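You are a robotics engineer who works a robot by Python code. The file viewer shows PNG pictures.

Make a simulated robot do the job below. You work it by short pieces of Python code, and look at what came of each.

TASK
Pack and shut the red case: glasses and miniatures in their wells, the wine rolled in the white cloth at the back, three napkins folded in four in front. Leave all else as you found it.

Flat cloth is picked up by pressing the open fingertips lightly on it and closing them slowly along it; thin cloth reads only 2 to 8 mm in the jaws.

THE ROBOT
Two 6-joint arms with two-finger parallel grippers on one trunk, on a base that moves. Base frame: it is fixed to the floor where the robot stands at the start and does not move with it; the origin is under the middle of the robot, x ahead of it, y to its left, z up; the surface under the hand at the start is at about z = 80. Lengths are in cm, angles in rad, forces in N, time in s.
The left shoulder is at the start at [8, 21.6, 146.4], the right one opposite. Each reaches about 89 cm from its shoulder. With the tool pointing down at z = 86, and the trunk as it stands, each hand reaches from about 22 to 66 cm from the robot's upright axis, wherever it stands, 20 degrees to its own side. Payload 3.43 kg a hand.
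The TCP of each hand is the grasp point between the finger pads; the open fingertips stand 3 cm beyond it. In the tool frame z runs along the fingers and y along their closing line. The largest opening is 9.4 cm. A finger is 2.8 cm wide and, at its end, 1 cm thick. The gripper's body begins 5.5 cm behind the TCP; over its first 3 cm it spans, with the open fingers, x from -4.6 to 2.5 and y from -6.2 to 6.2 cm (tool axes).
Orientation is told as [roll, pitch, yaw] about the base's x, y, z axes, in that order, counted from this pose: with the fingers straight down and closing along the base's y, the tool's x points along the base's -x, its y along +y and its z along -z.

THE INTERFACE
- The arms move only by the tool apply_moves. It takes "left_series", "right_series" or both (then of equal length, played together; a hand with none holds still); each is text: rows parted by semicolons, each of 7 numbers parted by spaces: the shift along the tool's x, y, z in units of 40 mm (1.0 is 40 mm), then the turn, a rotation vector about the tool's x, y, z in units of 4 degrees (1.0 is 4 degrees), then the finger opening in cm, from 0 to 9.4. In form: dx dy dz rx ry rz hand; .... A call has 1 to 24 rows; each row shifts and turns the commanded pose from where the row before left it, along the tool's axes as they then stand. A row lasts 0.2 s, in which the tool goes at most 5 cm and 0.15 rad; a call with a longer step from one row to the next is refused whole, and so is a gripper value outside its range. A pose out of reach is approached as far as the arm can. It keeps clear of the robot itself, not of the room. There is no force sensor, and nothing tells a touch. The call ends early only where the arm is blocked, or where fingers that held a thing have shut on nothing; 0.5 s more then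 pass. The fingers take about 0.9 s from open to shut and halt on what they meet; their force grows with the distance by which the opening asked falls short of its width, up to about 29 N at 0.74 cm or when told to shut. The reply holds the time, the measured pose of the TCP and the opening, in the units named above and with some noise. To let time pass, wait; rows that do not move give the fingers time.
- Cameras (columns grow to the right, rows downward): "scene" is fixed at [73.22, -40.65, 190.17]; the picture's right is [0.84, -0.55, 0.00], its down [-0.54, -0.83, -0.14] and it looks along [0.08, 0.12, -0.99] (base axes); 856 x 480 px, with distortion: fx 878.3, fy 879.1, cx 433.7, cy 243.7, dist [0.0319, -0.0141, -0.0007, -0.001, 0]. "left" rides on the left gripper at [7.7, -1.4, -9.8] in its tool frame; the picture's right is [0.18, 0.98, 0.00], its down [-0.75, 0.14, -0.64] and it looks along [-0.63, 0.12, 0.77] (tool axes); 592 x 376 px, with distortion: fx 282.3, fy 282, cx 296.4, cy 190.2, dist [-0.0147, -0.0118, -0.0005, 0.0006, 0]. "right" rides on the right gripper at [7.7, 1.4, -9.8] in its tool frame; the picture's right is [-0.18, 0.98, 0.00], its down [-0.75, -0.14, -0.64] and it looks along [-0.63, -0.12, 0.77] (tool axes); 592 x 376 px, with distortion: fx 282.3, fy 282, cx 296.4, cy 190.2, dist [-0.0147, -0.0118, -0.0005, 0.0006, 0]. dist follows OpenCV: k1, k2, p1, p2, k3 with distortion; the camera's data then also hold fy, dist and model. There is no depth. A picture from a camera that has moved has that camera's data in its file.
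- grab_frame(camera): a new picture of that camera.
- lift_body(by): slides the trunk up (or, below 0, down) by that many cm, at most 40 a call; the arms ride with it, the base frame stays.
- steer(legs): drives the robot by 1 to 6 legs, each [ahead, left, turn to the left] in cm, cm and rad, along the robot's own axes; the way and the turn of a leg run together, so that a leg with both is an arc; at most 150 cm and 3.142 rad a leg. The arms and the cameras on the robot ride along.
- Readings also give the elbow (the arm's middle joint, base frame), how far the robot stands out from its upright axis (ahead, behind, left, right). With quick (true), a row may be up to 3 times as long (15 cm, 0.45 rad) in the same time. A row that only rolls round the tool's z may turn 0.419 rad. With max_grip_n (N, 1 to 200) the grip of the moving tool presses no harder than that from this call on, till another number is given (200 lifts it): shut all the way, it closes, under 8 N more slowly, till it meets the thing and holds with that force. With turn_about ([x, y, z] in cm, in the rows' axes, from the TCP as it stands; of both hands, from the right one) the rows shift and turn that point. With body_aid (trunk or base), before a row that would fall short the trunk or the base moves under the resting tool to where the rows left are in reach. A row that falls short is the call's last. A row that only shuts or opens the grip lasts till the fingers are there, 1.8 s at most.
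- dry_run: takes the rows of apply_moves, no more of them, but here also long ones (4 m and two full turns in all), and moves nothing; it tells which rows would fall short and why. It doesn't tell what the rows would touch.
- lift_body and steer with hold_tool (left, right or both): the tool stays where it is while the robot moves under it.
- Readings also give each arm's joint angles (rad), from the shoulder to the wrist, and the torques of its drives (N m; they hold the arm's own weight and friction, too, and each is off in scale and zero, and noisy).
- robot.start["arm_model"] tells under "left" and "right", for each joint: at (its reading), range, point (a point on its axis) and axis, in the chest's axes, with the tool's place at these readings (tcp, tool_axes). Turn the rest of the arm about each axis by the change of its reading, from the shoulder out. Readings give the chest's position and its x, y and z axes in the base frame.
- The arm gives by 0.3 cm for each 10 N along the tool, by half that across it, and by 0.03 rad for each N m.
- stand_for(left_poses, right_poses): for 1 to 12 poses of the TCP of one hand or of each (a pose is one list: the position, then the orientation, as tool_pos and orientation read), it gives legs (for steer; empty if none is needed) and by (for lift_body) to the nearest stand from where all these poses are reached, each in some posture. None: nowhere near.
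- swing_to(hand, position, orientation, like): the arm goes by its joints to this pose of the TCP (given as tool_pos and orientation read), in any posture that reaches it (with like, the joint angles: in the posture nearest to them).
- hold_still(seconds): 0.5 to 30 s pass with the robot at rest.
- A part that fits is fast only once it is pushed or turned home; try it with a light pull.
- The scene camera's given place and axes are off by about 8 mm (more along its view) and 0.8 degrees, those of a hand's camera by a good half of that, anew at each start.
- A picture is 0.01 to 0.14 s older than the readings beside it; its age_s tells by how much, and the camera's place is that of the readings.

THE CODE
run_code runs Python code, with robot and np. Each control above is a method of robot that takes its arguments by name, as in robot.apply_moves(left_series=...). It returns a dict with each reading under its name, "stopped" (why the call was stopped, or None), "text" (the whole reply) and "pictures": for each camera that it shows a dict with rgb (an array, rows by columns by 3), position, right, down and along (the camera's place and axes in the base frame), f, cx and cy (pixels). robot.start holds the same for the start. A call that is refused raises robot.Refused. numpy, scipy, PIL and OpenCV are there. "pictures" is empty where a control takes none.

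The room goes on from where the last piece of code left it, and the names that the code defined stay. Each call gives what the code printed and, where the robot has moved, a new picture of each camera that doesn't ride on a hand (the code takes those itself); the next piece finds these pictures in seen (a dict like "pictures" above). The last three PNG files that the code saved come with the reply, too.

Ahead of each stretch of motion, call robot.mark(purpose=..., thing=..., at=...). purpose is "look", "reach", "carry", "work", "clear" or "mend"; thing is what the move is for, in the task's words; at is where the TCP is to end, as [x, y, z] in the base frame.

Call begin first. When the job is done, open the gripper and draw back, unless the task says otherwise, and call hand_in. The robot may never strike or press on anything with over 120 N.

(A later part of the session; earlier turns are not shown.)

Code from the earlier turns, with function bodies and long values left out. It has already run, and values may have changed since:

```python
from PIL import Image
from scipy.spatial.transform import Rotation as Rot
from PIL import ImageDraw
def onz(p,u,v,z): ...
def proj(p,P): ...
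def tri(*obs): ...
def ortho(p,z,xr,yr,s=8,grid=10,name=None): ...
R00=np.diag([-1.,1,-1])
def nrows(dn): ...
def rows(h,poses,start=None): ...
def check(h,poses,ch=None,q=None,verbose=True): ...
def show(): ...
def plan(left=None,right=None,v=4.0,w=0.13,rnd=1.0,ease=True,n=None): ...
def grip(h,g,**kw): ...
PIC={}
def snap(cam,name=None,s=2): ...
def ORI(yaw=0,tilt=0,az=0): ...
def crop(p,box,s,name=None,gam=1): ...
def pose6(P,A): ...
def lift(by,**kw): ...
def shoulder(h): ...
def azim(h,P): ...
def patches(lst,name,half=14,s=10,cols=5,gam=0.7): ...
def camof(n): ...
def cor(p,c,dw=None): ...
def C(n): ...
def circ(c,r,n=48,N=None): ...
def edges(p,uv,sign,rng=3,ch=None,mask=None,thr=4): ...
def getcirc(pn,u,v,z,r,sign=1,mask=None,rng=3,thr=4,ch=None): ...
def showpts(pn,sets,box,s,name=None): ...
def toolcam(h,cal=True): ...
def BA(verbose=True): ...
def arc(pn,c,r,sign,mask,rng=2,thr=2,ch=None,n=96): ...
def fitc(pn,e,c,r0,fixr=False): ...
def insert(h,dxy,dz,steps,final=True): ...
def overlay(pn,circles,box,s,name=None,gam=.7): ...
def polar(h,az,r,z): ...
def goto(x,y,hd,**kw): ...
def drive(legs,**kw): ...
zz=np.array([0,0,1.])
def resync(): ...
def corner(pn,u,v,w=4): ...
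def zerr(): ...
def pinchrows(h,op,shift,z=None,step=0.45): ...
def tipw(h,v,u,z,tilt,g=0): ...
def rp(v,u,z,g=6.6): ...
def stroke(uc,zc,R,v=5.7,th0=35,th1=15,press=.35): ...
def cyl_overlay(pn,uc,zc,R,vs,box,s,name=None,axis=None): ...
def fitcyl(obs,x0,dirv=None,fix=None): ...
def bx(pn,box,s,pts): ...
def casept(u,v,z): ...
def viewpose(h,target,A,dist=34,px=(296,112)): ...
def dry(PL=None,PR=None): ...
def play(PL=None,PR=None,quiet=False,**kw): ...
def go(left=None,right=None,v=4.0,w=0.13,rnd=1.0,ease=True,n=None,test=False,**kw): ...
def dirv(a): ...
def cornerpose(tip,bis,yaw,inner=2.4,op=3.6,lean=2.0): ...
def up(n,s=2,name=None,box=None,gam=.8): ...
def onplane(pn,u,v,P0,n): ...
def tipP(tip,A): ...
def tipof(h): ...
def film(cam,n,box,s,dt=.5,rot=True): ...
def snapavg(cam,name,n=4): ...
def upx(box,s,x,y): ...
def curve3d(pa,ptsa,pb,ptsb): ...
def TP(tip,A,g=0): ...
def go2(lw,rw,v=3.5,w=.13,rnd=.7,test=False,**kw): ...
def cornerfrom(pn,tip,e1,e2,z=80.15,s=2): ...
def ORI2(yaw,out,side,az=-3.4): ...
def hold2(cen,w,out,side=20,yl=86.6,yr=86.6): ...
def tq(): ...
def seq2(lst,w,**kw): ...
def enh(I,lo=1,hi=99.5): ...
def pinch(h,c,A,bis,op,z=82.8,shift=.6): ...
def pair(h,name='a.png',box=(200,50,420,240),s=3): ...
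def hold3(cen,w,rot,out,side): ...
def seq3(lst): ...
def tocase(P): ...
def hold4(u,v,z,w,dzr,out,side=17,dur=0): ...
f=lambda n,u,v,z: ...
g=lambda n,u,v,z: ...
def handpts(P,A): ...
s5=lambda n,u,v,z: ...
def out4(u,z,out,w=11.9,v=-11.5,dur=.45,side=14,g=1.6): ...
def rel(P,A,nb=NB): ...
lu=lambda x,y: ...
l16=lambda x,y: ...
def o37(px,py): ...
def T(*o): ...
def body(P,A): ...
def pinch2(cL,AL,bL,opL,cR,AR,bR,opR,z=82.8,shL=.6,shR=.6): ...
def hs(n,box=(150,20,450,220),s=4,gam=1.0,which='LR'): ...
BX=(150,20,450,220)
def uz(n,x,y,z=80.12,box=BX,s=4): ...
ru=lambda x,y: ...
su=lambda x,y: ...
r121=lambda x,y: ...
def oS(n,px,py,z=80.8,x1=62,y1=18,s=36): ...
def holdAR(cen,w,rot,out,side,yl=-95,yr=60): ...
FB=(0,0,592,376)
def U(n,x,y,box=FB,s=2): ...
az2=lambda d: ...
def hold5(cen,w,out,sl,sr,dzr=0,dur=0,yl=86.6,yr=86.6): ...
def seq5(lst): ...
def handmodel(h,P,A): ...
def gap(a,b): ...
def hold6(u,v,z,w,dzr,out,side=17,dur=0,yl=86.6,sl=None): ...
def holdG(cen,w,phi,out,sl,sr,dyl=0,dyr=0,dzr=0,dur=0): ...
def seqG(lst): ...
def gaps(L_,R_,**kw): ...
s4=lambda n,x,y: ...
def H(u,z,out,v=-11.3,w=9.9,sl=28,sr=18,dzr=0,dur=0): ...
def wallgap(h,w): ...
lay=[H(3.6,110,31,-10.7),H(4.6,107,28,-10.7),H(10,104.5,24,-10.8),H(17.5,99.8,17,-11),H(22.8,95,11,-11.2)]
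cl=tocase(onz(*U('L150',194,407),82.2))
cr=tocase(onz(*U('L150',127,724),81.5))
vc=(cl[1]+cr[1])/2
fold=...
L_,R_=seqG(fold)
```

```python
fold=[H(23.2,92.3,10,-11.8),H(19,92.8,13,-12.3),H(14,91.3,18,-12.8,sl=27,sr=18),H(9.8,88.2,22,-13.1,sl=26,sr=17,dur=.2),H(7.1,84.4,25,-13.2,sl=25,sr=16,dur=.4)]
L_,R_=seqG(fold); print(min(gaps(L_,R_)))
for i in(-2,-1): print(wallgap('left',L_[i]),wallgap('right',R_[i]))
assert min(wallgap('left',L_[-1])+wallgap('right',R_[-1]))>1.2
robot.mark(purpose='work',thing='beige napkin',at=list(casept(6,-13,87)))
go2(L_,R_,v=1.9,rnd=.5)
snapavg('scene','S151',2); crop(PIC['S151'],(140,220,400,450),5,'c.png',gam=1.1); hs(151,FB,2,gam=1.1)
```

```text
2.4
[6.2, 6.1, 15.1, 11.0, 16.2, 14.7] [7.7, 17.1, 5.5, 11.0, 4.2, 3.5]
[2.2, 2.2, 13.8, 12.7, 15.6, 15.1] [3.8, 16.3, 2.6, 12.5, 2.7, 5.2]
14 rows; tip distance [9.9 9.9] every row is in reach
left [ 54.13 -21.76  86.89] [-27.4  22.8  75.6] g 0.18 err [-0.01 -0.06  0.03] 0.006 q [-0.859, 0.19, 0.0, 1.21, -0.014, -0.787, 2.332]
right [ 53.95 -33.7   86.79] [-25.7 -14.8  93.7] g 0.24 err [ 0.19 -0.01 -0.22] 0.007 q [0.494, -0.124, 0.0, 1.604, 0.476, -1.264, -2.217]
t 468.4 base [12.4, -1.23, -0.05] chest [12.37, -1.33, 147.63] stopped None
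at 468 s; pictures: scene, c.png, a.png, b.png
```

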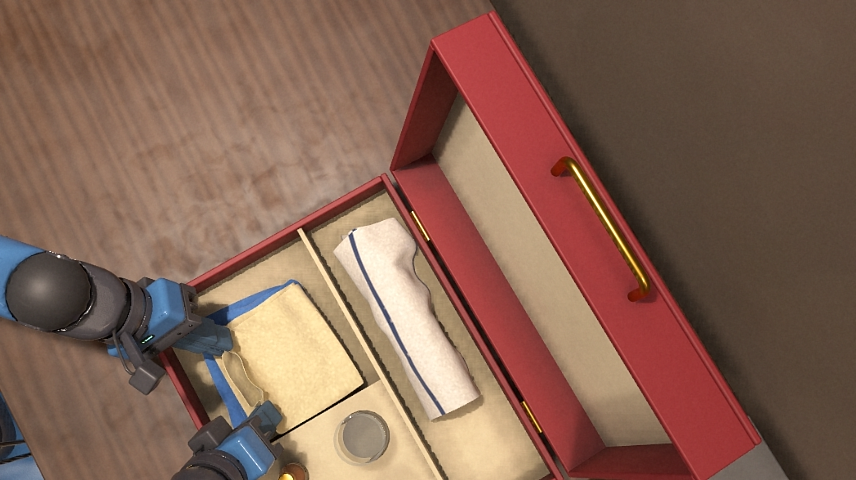

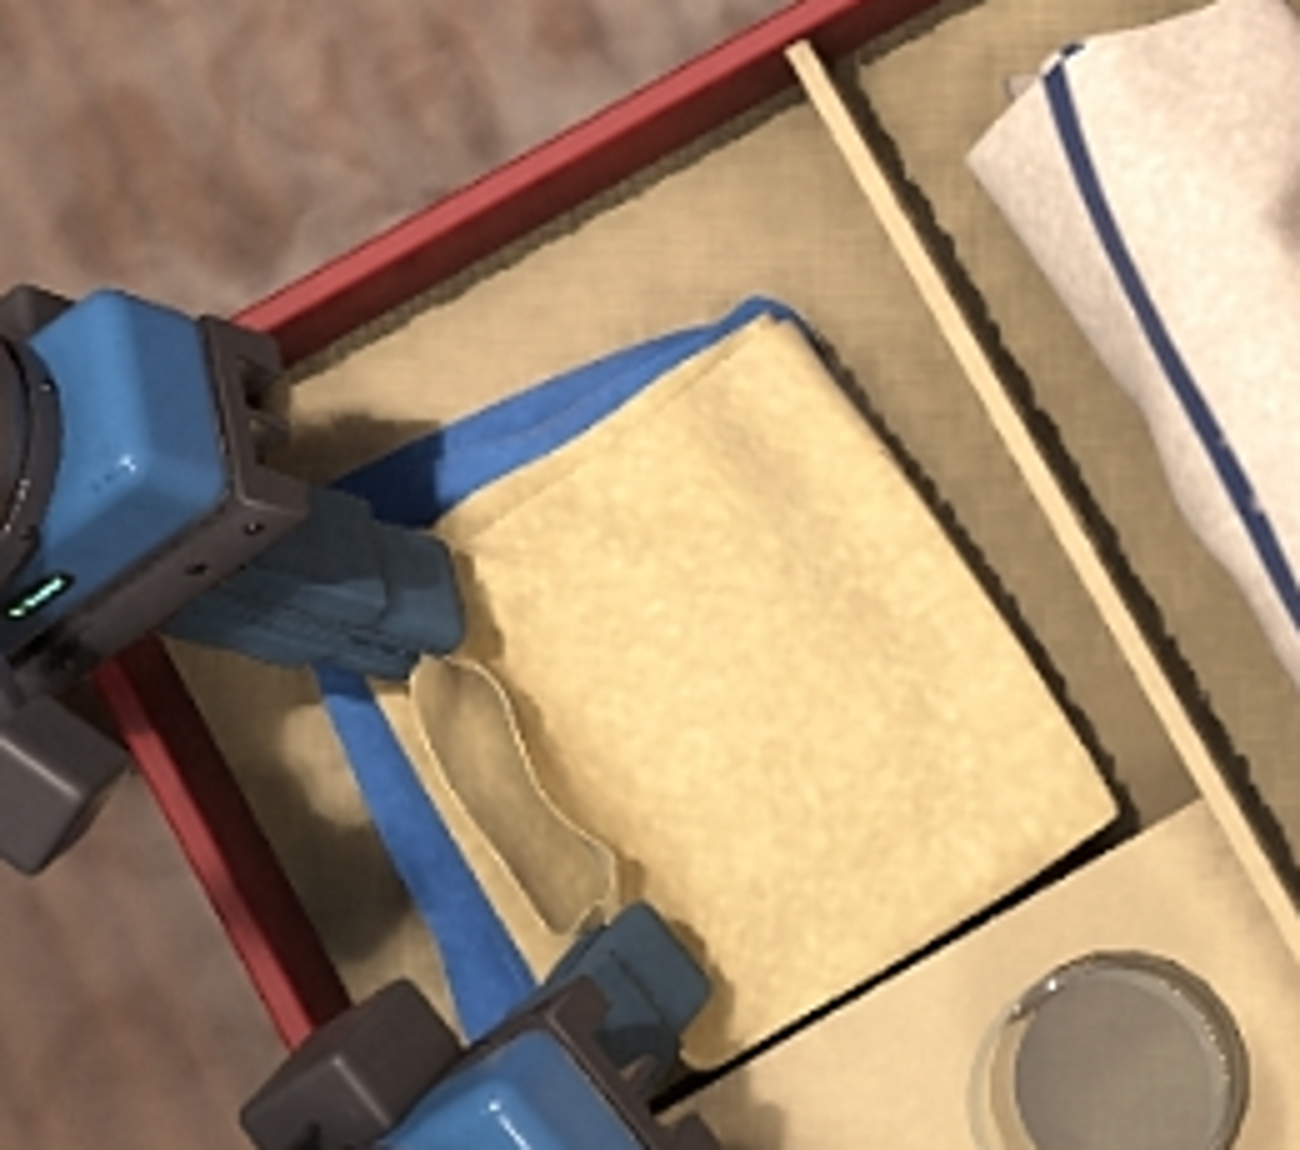

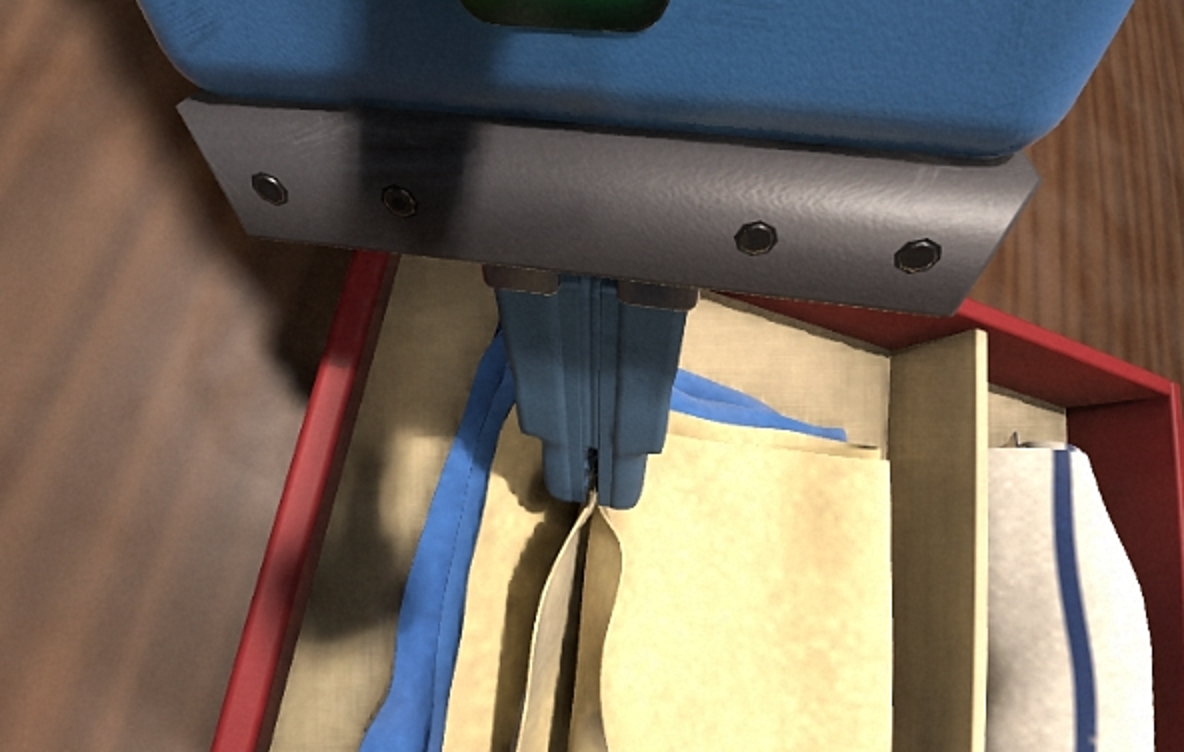

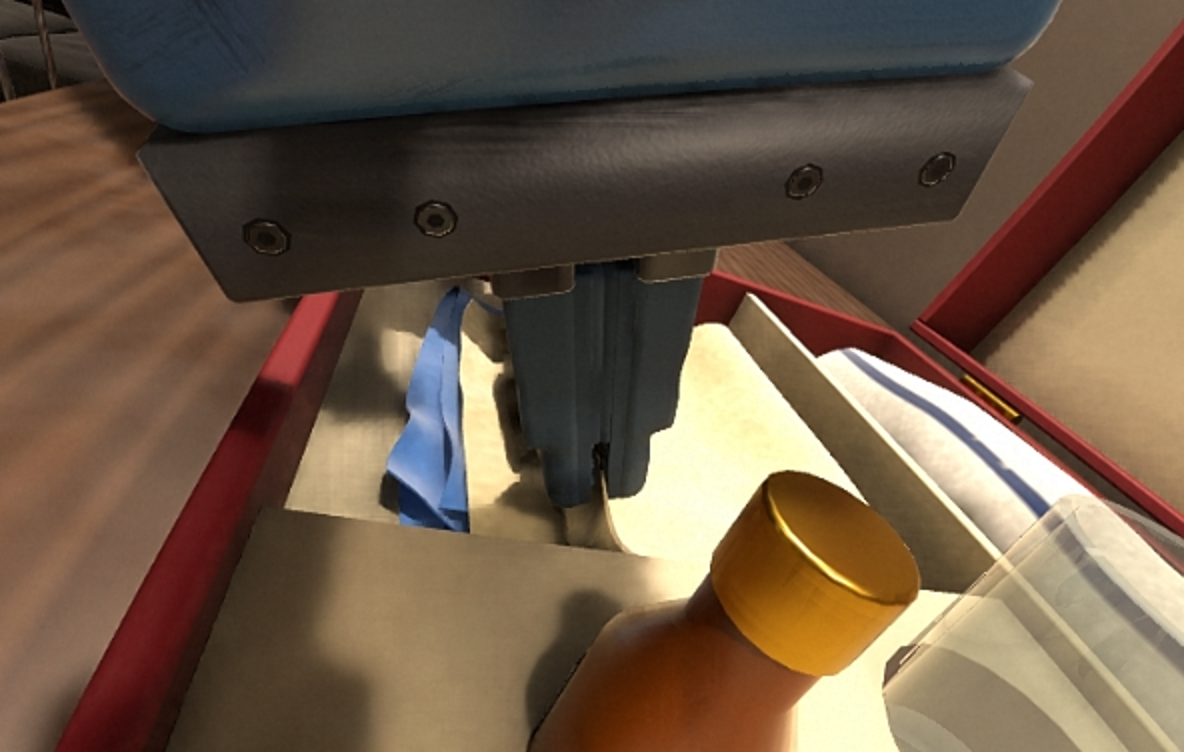

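```python
def withg(W,g): return [(w[0],w[1],g) for w in W]
L_,R_=seqG([H(6.9,83.9,25,-13.2,sl=25,sr=16,dur=.3)])
robot.mark(purpose='clear',thing='beige napkin',at=list(casept(4,-13,99)))
go2(L_,R_,v=1,quiet=True)
play(withg(L_,1.4),withg(R_,1.4),quiet=True)
outp=[H(4.6,83.9,18,-13.1,w=10.2,sl=25,sr=15,dur=.2),H(3.8,87,16,-12.8,w=11.5,sl=24,sr=14),H(4,96,16,-11,w=17,sl=18,sr=12)]
L_,R_=seqG(outp); print(gaps(L_,R_))
for i in range(3): print(wallgap('left',L_[i]),wallgap('right',R_[i]))
assert min(wallgap('left',L_[0])+wallgap('right',R_[0]))>0.6
go2(withg(L_,1.4),withg(R_,1.4),v=2.0,rnd=.4)
snapavg('scene','S152',3); crop(PIC['S152'],(140,220,400,450),5,'c.png',gam=1.6); hs(152,FB,2,gam=1.4)
```

```text
1 rows; tip distance [9.9 9.9] every row is in reach
[2.5, 3.0, 3.9, 5.1, 6.3, 6.8]
[1.3, 3.3, 14.1, 13.8, 15.9, 16.2] [1.5, 16.6, 2.5, 14.9, 3.0, 6.0]
[2.8, 5.0, 15.7, 15.9, 17.2, 17.3] [3.1, 17.3, 4.6, 16.3, 4.3, 8.1]
[11.9, 11.9, 23.7, 20.1, 23.3, 23.2] [12.0, 21.7, 13.2, 20.2, 8.9, 11.8]
9 rows; tip distance [10.1 17. ] every row is in reach
left [ 51.68 -16.26  98.79] [-16.9  17.6  81.7] g 1.4 err [-0.05 -0.13  0.05] 0.007 q [-0.812, 0.098, 0.0, 1.765, 0.028, -1.44, 2.335]
right [ 50.81 -34.74  98.61] [-16.4 -11.9  90.4] g 1.44 err [ 0.2  -0.09 -0.21] 0.011 q [0.496, -0.134, 0.0, 2.03, 0.328, -1.742, -2.011]
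t 472.9 base [12.4, -1.23, -0.05] chest [12.38, -1.33, 147.63] stopped None
at 473 s; pictures: scene, c.png, a.png, b.png
```

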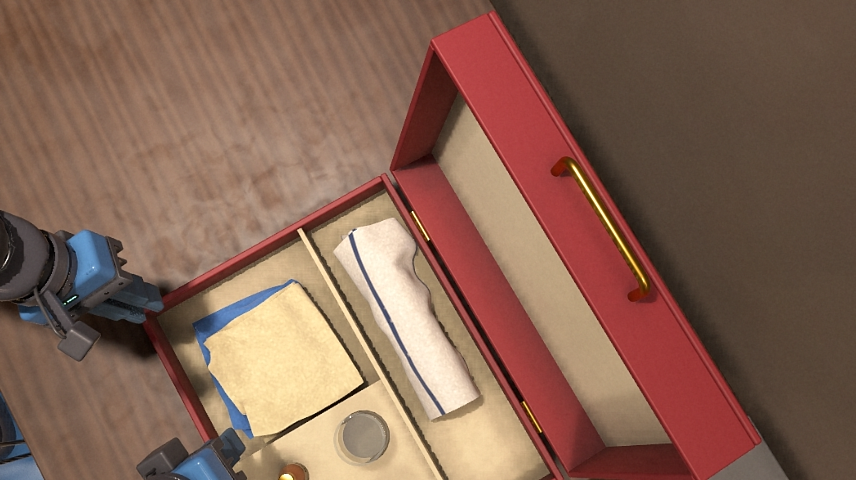

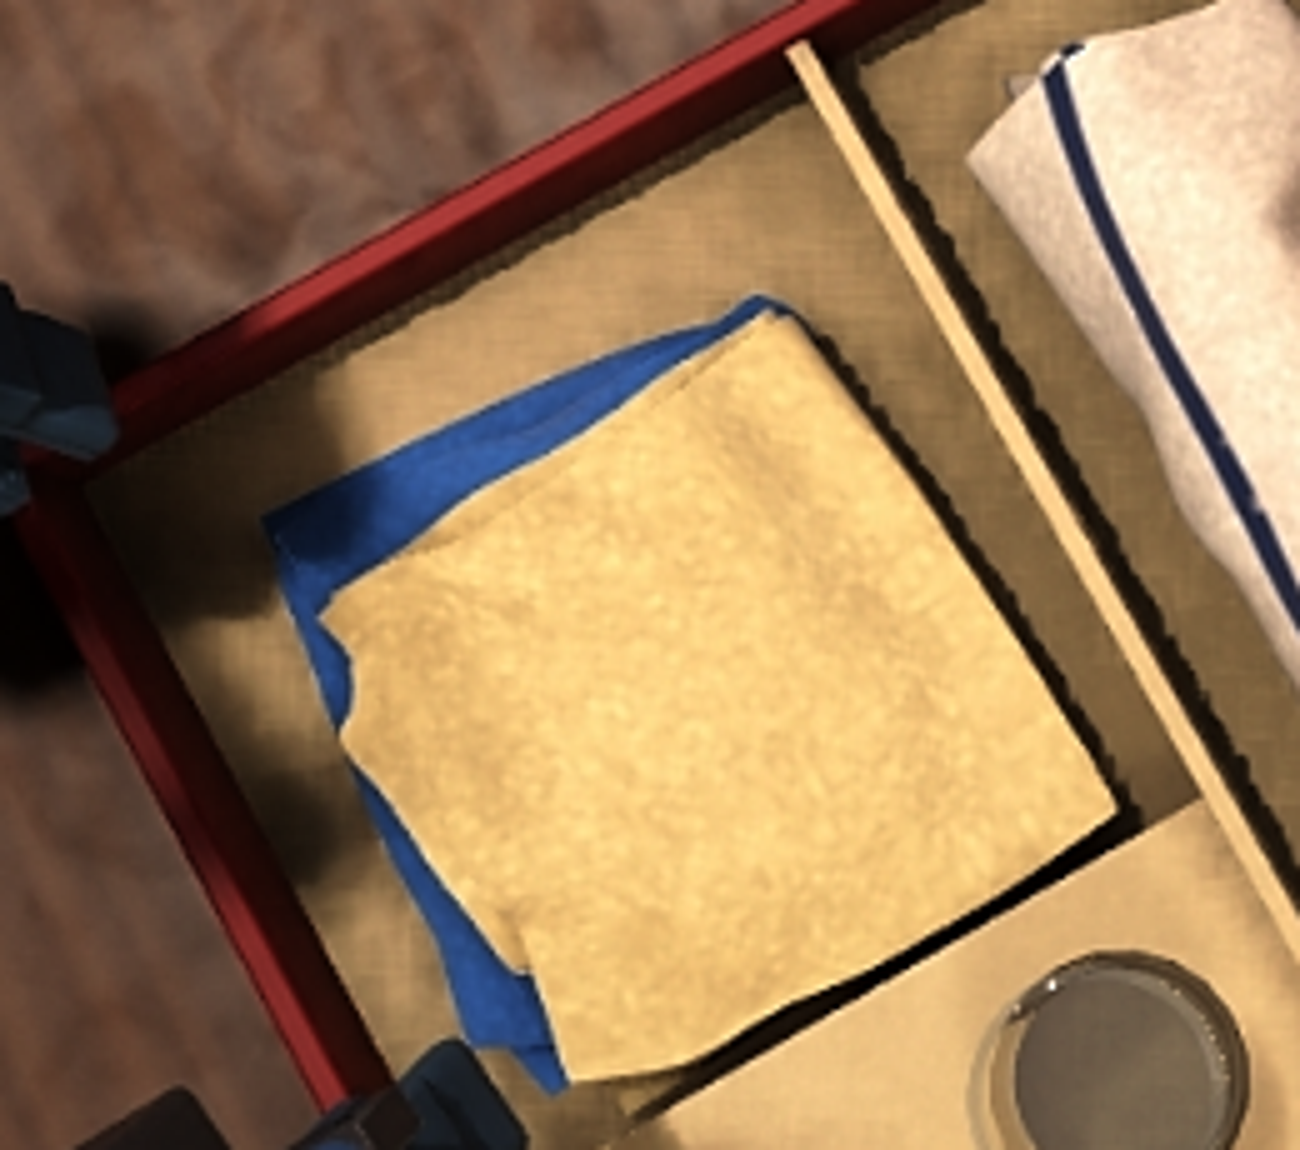

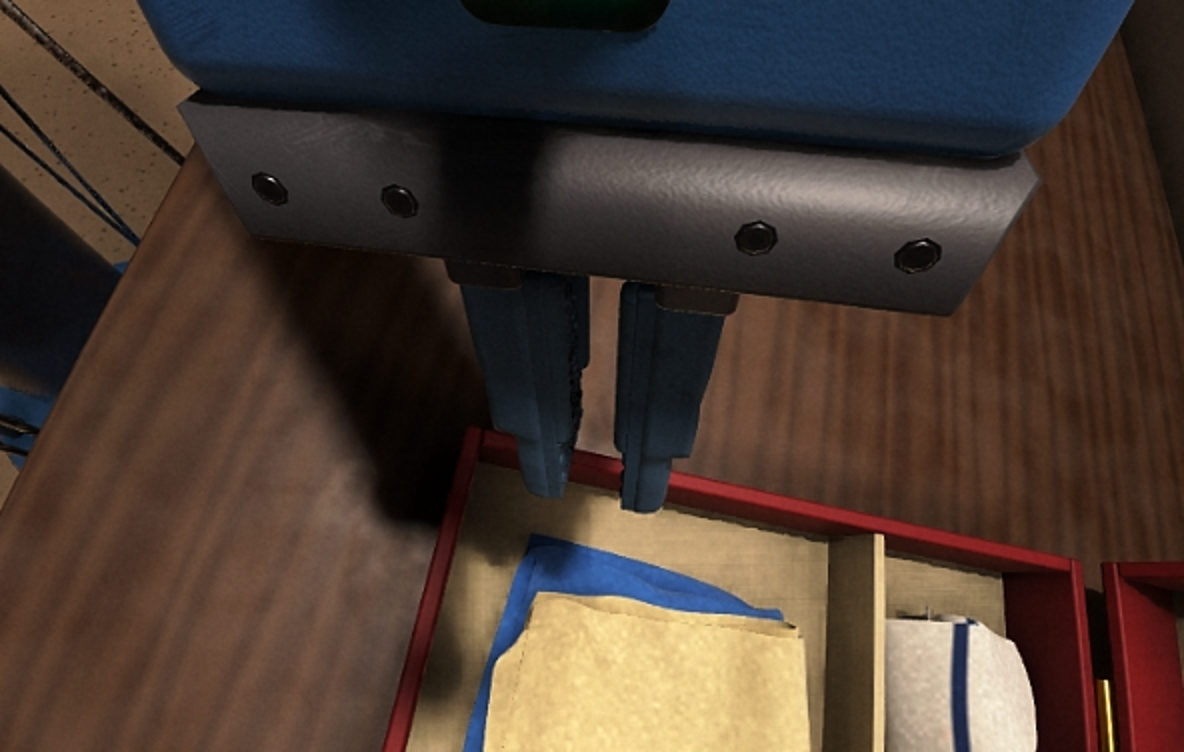

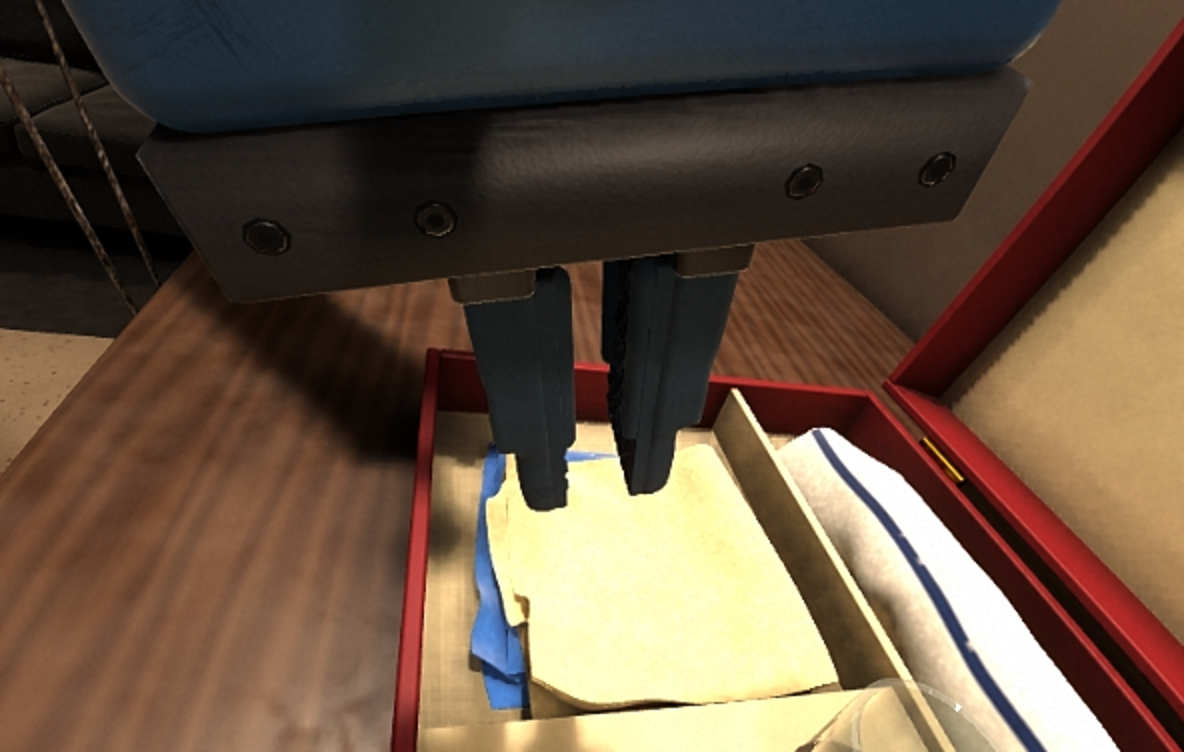

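```python
Pq=np.array([86,44,81.5]); res=[]
for k,p in PIC.items():
    if k[0] not in 'LR': continue
    c=C(k); d=Pq-np.array(c['position'])
    if d@np.array(c['along'])<0.5*np.linalg.norm(d): continue
    uv=proj(c,Pq[None])[0]
    if 0<uv[0]<592 and 0<uv[1]<300:
        x,y=int(uv[0]),int(uv[1]); r=int(282*13/np.linalg.norm(d)*1.2); a=p['rgb'][max(0,y-r):y+r,max(0,x-r):x+r].astype(int)
        n=((a[...,2]>a[...,1]+25)&(a[...,0]>a[...,1]+15)).sum(); res.append((int(n),k,x,y,r,round(np.linalg.norm(d))))
res=sorted(res)[::-1][:12]; print(res)
ims=[]
for n,k,x,y,r,d in res:
    I=Image.fromarray(PIC[k]['rgb']).crop((x-r,y-r,x+r,y+r)).resize((440,440),Image.BICUBIC).rotate(180); ImageDraw.Draw(I).text((5,5),k,fill=(255,255,0)); ims.append(I)
M=Image.new('RGB',(440*4,440*3))
for i,I in enumerate(ims): M.paste(I,(440*(i%4),440*(i//4)))
M.save('a.png')
```

```text
[(27947, 'L8', 539, 146, 188, 23), (20998, 'L7', 479, 102, 151, 29), (5646, 'L36', 568, 40, 78, 56), (4052, 'L113', 386, 43, 77, 57), (3766, 'L16', 281, 201, 97, 45), (3705, 'R113', 208, 55, 77, 57), (2594, 'L0', 504, 192, 58, 75), (2498, 'L63', 128, 216, 90, 49), (2248, 'L60', 184, 209, 69, 63), (2240, 'R42', 549, 142, 51, 85), (2121, 'R8', 533, 299, 65, 67), (1990, 'R44', 435, 26, 55, 79)]
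at 473 s; pictures: a.png
```

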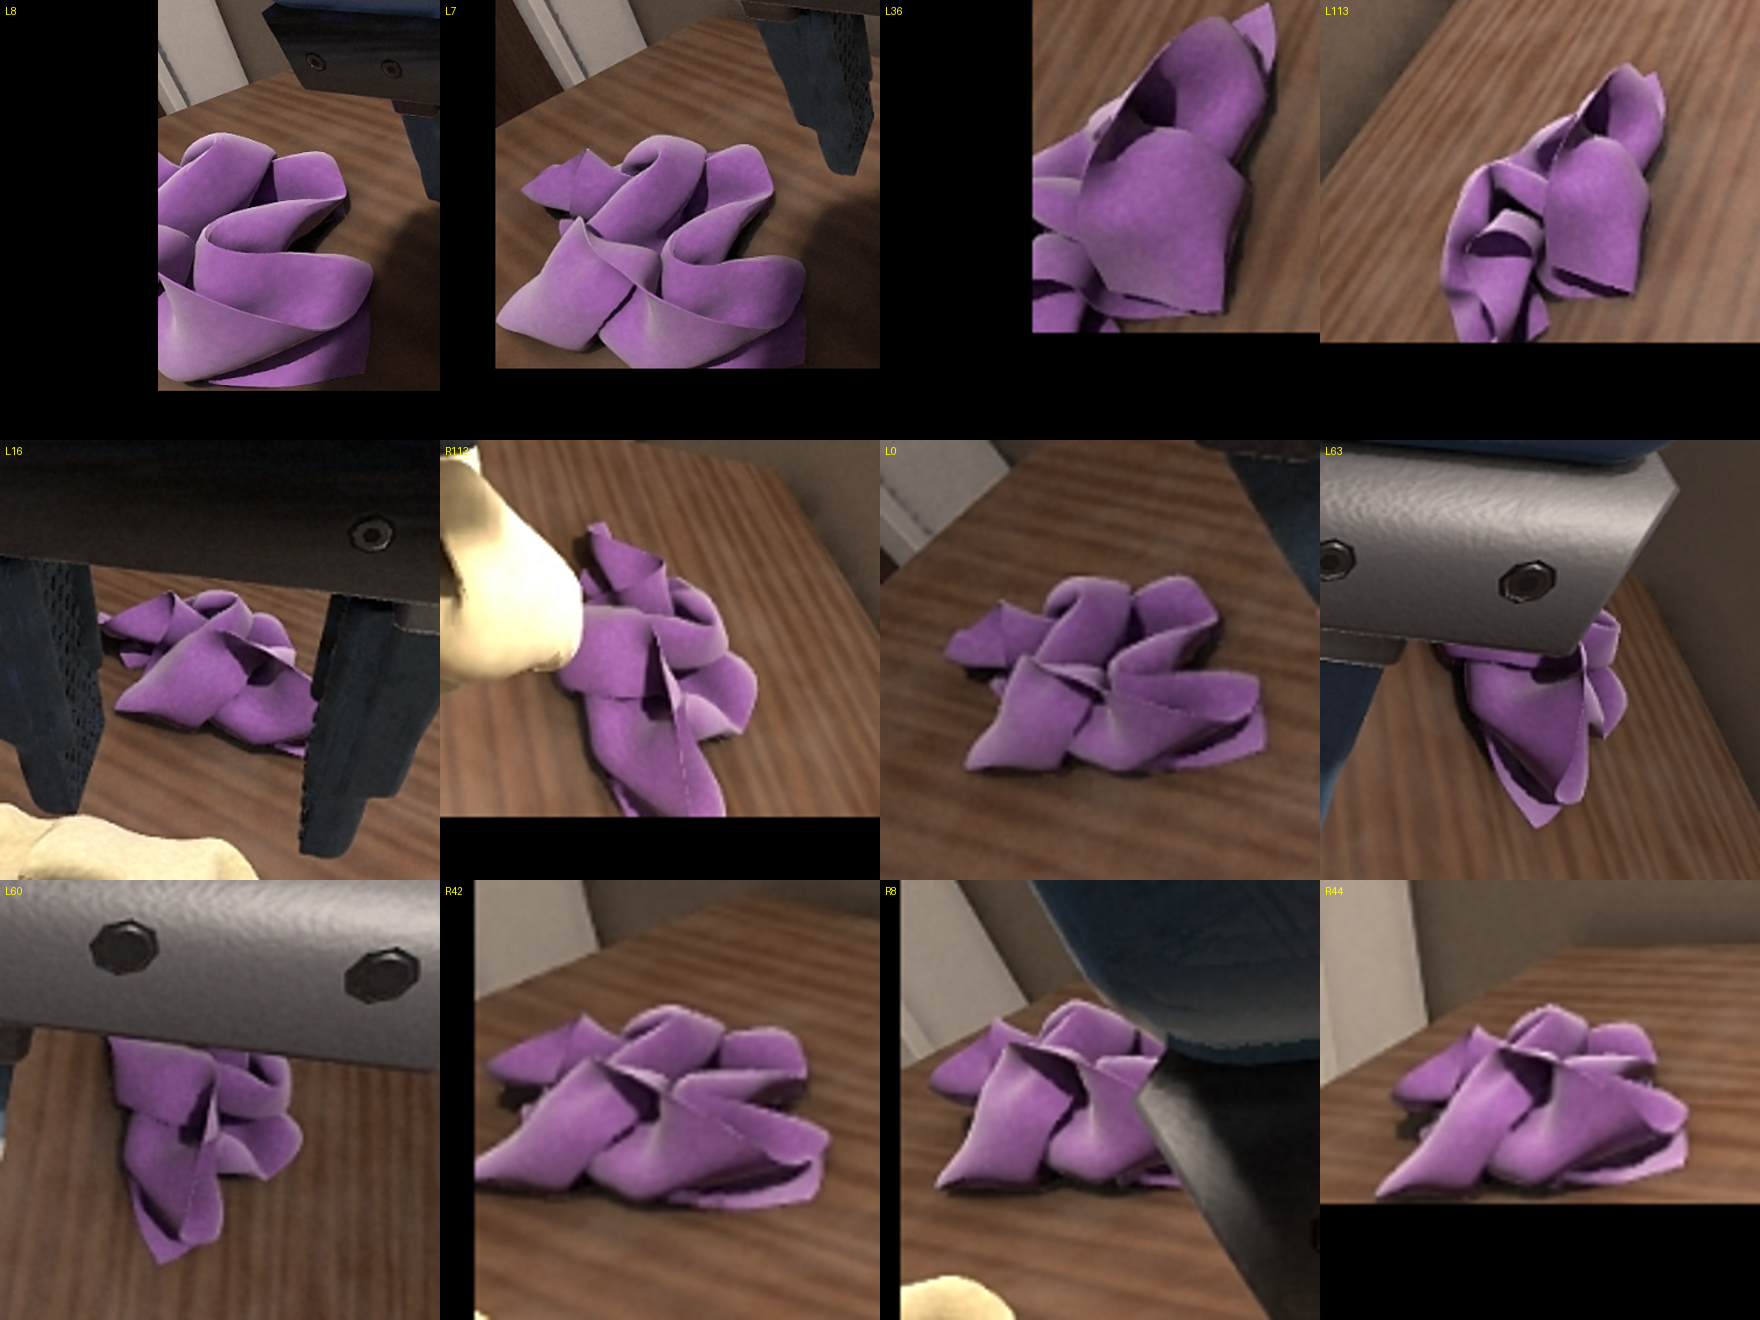

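```python
B7=(360,0,592,180); up('L7',6,'a.png',B7,gam=.8)
B113=(325,0,440,110); up('L113',10,'b.png',B113,gam=.7)
Br113=(160,0,260,115); up('R113',10,'c.png',Br113,gam=.7)
```

```text
at 473 s; pictures: a.png, b.png, c.png
```

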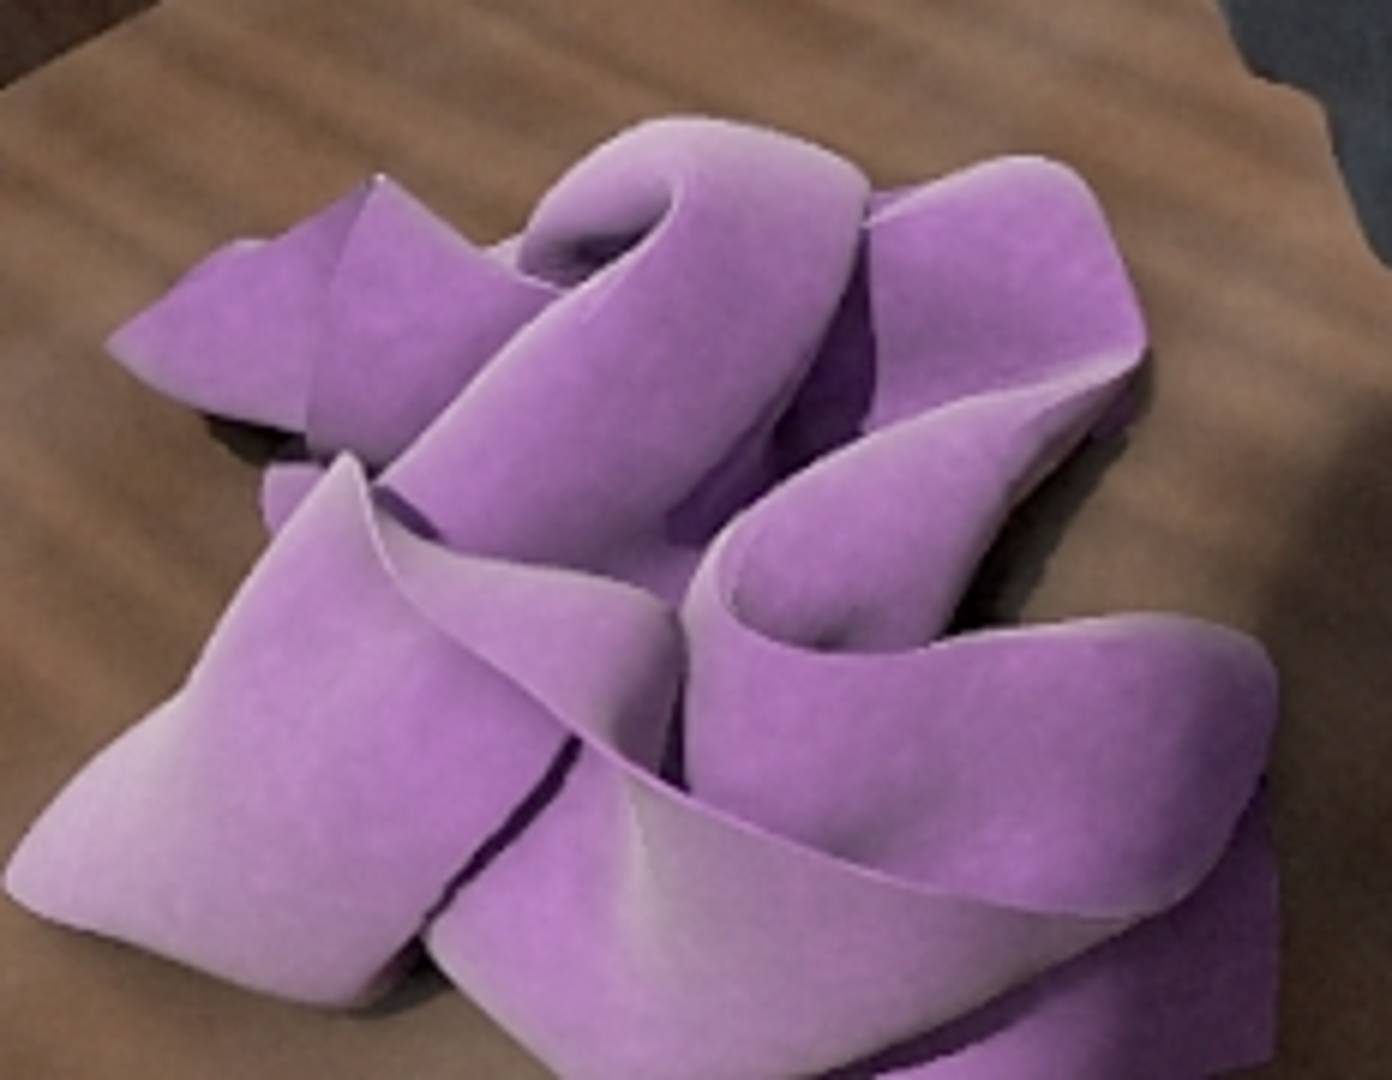

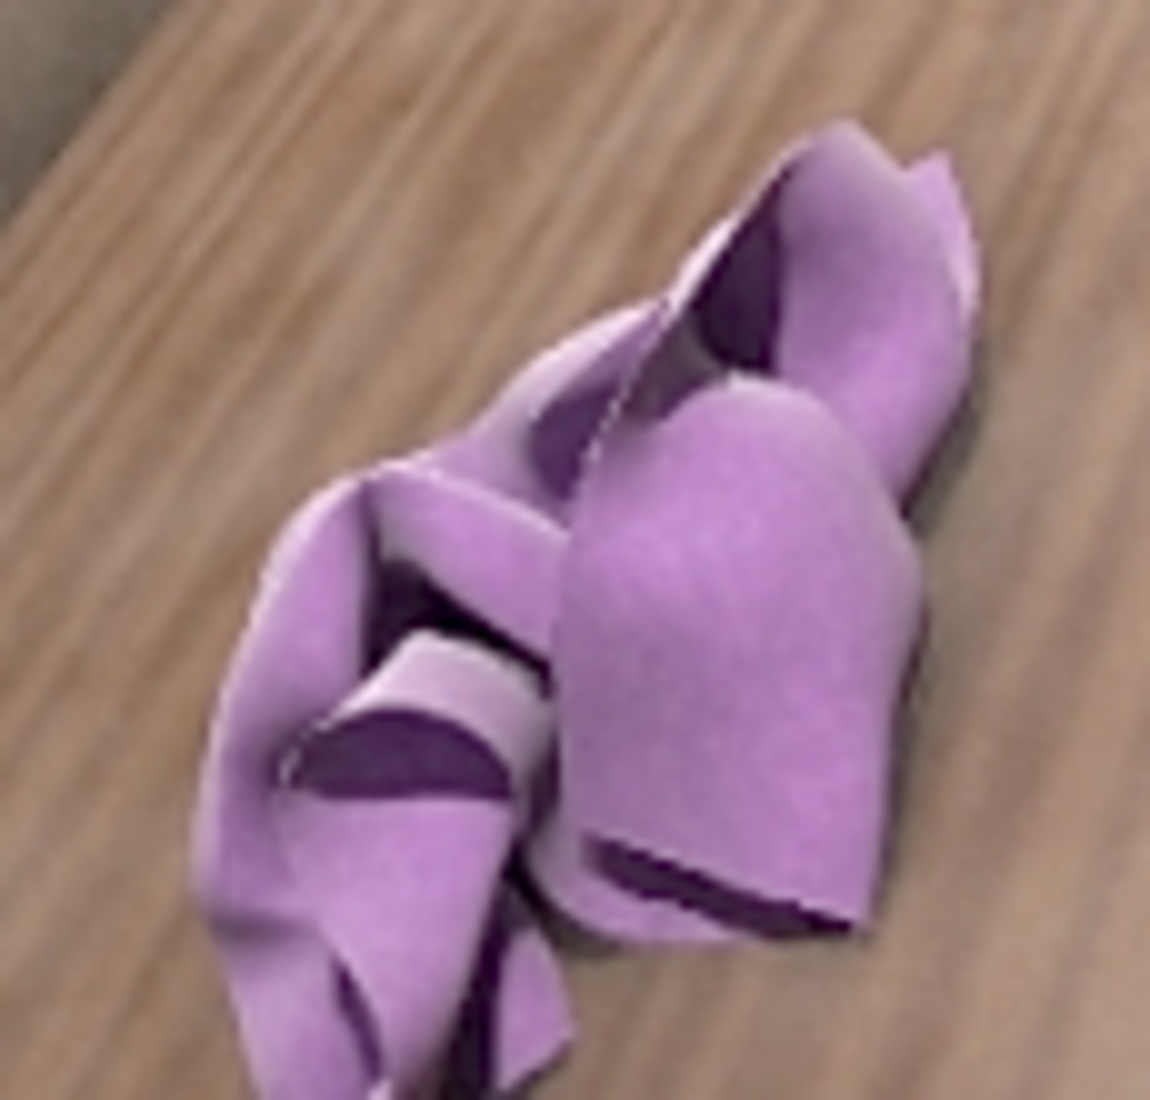

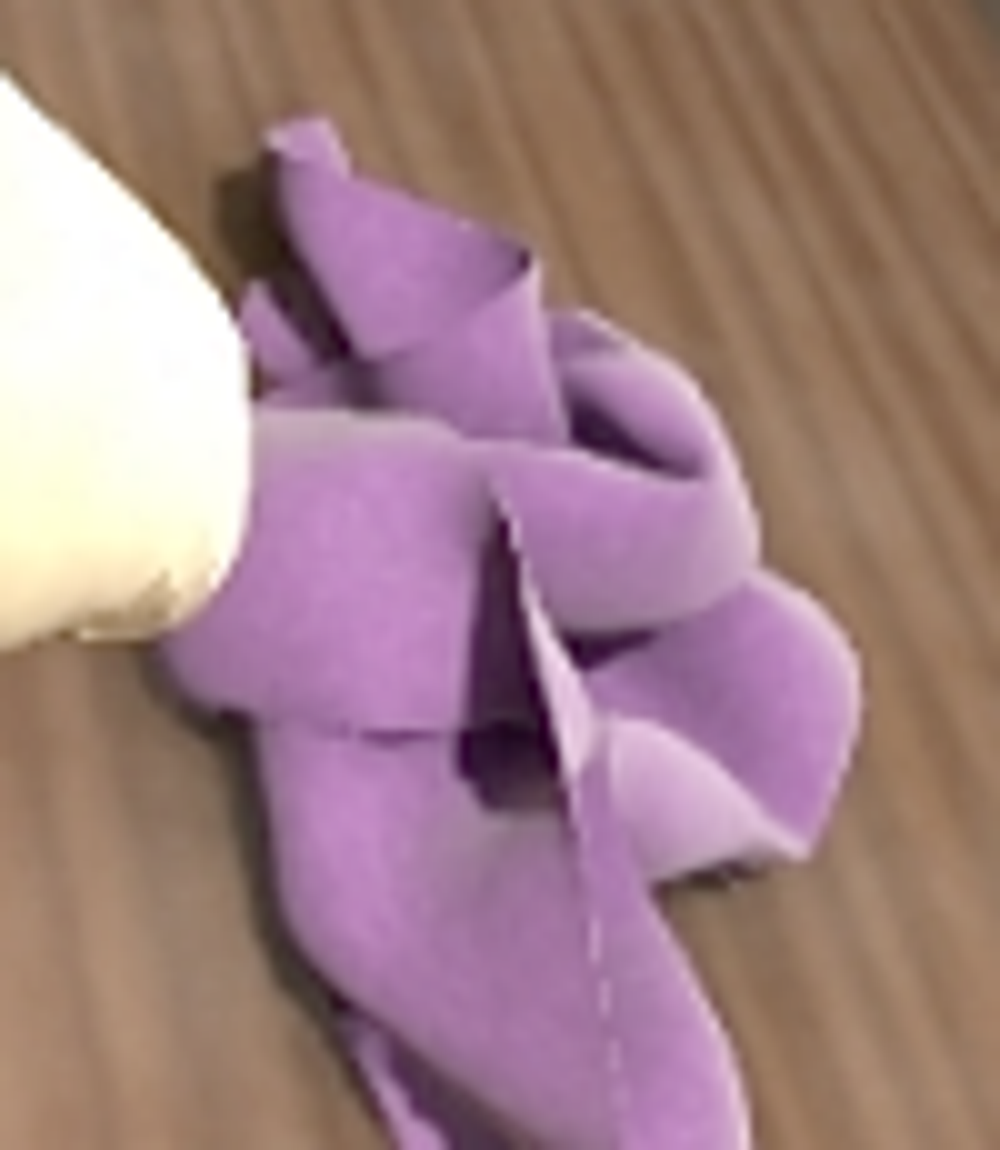

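```python
l7=lambda x,y:(C('L7'),)+upx(B7,6,x,y); l113=lambda x,y:(C('L113'),)+upx(B113,10,x,y); r113=lambda x,y:(C('R113'),)+upx(Br113,10,x,y)
l16b=lambda x,y:(C('L16'),)+upx((180,20,520,240),3,x,y)
print('T'); Tt=T(l7(348,455),r113(495,482),l16b(718,80))
print('E'); Et=T(U('R107',820,343),U('L133',764,421),U('L136',843,415),l113(942,153))
print('hem of T'); curve3d('L7',[l7(*p)[1:] for p in((400,580),(520,690),(690,795),(900,880),(1100,915))],'R113',[r113(*p)[1:] for p in((495,482),(530,620),(575,800),(597,950),(620,1140))])
print('other hem'); curve3d('L7',[l7(*p)[1:] for p in((400,530),(520,565),(650,595))],'R113',[r113(*p)[1:] for p in((495,482),(535,600),(590,700),(595,760))])
print('near lobe',T(l7(5,880),l113(865,925),l16b(580,182)))
I=ortho(C('L136'),80.2,(72,96),(28,46),40,2,'a.png'); ortho(C('L63'),80.2,(72,96),(28,46),40,2,'b.png')
```

```text
T
[82.77 43.21 85.81] [0.19, 0.16, 0.27]
E
[82.81 32.6  79.98] [0.19, 0.18, 0.04, 0.08]
hem of T
[81.9 41.1 86.2] 0.0 0.87
[81.6 39.  86.1] 0.01 1.68
[81.6 37.2 85.4] 0.01 2.59
[82.1 35.6 83.9] 0.01 3.53
[83.2 34.8 81.9] 0.34 4.0
other hem
[82.4 41.9 85.9] 0.0 0.68
[82.7 40.6 85.7] 0.0 1.54
[83.2 39.6 85.1] 0.0 2.62
[78.57 47.75 80.25] [0.16, 0.16, 0.06]
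near lobe [78.56929413 47.75213554 80.25233052]
at 473 s; pictures: a.png, b.png
```

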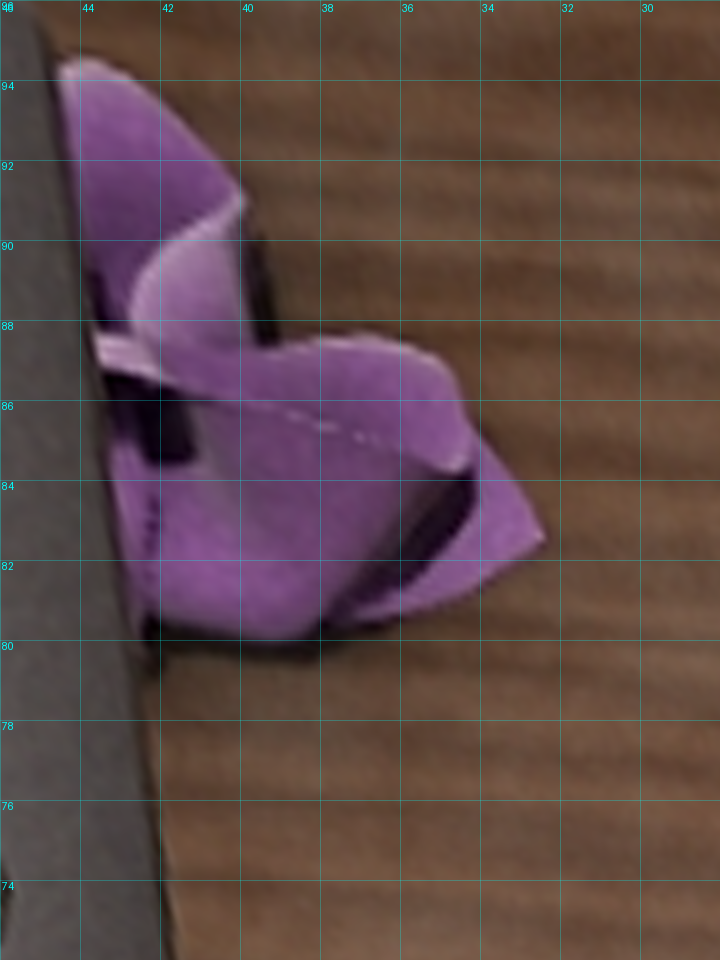

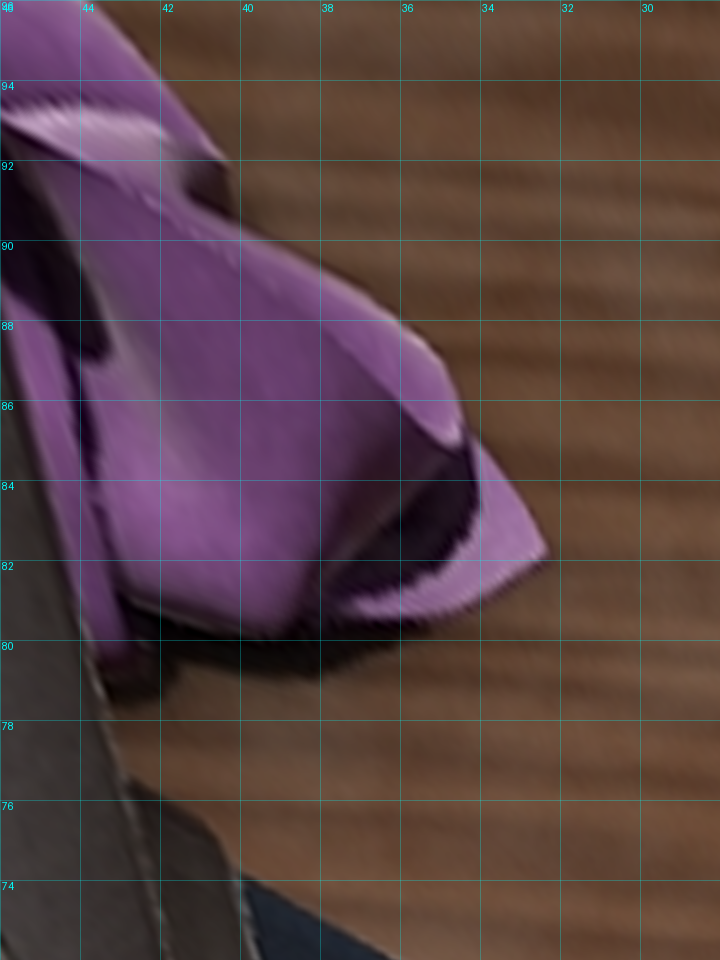

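```python
def frame(z,y):
    z=np.array(z,float); z/=np.linalg.norm(z); y=np.array(y,float); y=y-z*(y@z); y/=np.linalg.norm(y); return np.stack([np.cross(y,z),y,z],1)
AT=frame((.47,-.42,-.77),(-.83,.29,-.48)); print(AT.round(2))
NB=(13.0,35.0,0.0)
tipT=np.array([82.9,41.2,83.9]); 
Pv=viewpose('left',(82,41,84),AT,30,(296,130)); print(Pv.round(1), tipP(tipT,AT).round(1))
l=rel(Pv+zz*7,AT,NB); r=rel(np.array([56,16,104.]),ORI2(125,14,5,0),NB); print(l[0].round(1),r[0].round(1))
print(go2([(l[0],l[1],3.6)],[(r[0],r[1],4.2)],test=True))
print(robot.stand_for(left_poses=[list(tipP(tipT,AT))+list(Rot.from_matrix(AT@R00.T).as_euler('xyz'))]))
```

```text
[[-0.43 -0.77  0.47]
 [-0.88  0.23 -0.42]
 [ 0.22 -0.6  -0.77]]
[72.7 42.4 98.8] [81.5 42.5 86.2]
[ 72.4   3.2 105.8] [ 54.4 -22.4 104. ]
10 rows; tip distance [17.5 30.5] every row is in reach
True
{'stopped': None, 'text': 'legs: [[0.0, 15.0, 0.0]]\nby: -30.0', 'legs': [[0.0, 15.0, 0.0]], 'by': -30.0, 'pictures': {}}
at 473 s; pictures: scene
```

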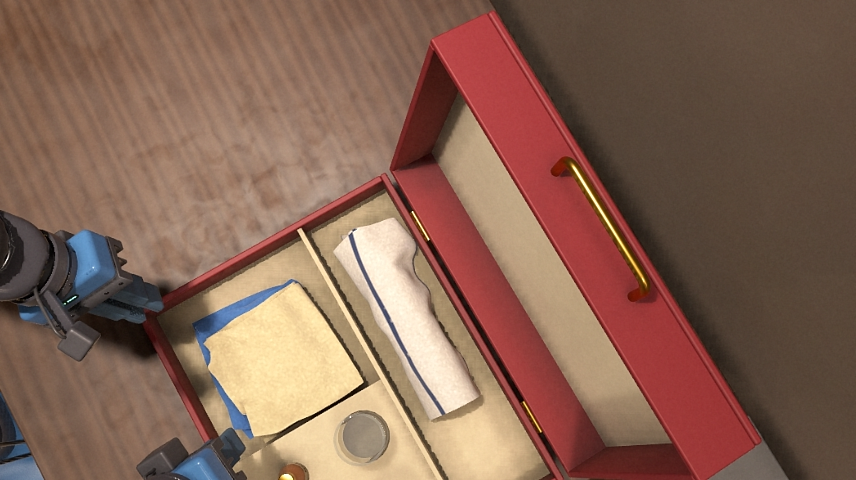

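```python
robot.mark(purpose='reach',thing='purple napkin',at=list(Pv))
l=rel(Pv+zz*8,AT,NB); r=rel(np.array([57,14,104.]),ORI2(125,16,5,0),NB)
go2([(l[0],l[1],3.6)],[(r[0],r[1],4.2)],v=4,quiet=True)
goto(*NB); lift(-8); resync()
snapavg('left','L153',3); snapavg('right','R153',3); up('L153',4,'a.png',BX,gam=.8); up('R153',2,'b.png',FB,gam=.8)
```

```text
9 rows; tip distance [17.7 31.6] every row is in reach
left [ 72.71  42.23 106.87] [-37.6  12.5  63.7] g 3.48 err [-0.04  0.06  0.  ] 0.0 q [-0.131, 0.227, 0.0, 1.765, 0.368, -1.408, 1.374]
right [ 57.14  13.9  103.89] [-16.    5.  124.9] g 4.32 err [-0.04  0.06  0.  ] 0.0 q [0.042, -0.072, 0.0, 2.154, 0.105, -1.805, -2.201]
t 478.7 base [13.03, 34.97, -0.001] chest [13.09, 35.13, 147.63] stopped None
left [72.72 42.06 98.91] [-37.6  12.4  63.7] g 3.48 err [0. 0. 0.] 0.0 q [-0.133, 0.227, 0.0, 1.765, 0.368, -1.408, 1.374]
right [57.16 13.75 95.95] [-16.1   5.  124.9] g 4.32 err [0. 0. 0.] 0.0 q [0.044, -0.072, 0.0, 2.155, 0.106, -1.806, -2.201]
t 480.2 base [13.03, 34.95, -0.001] chest [13.08, 34.98, 139.65] stopped None
at 480 s; pictures: scene, a.png, b.png
```

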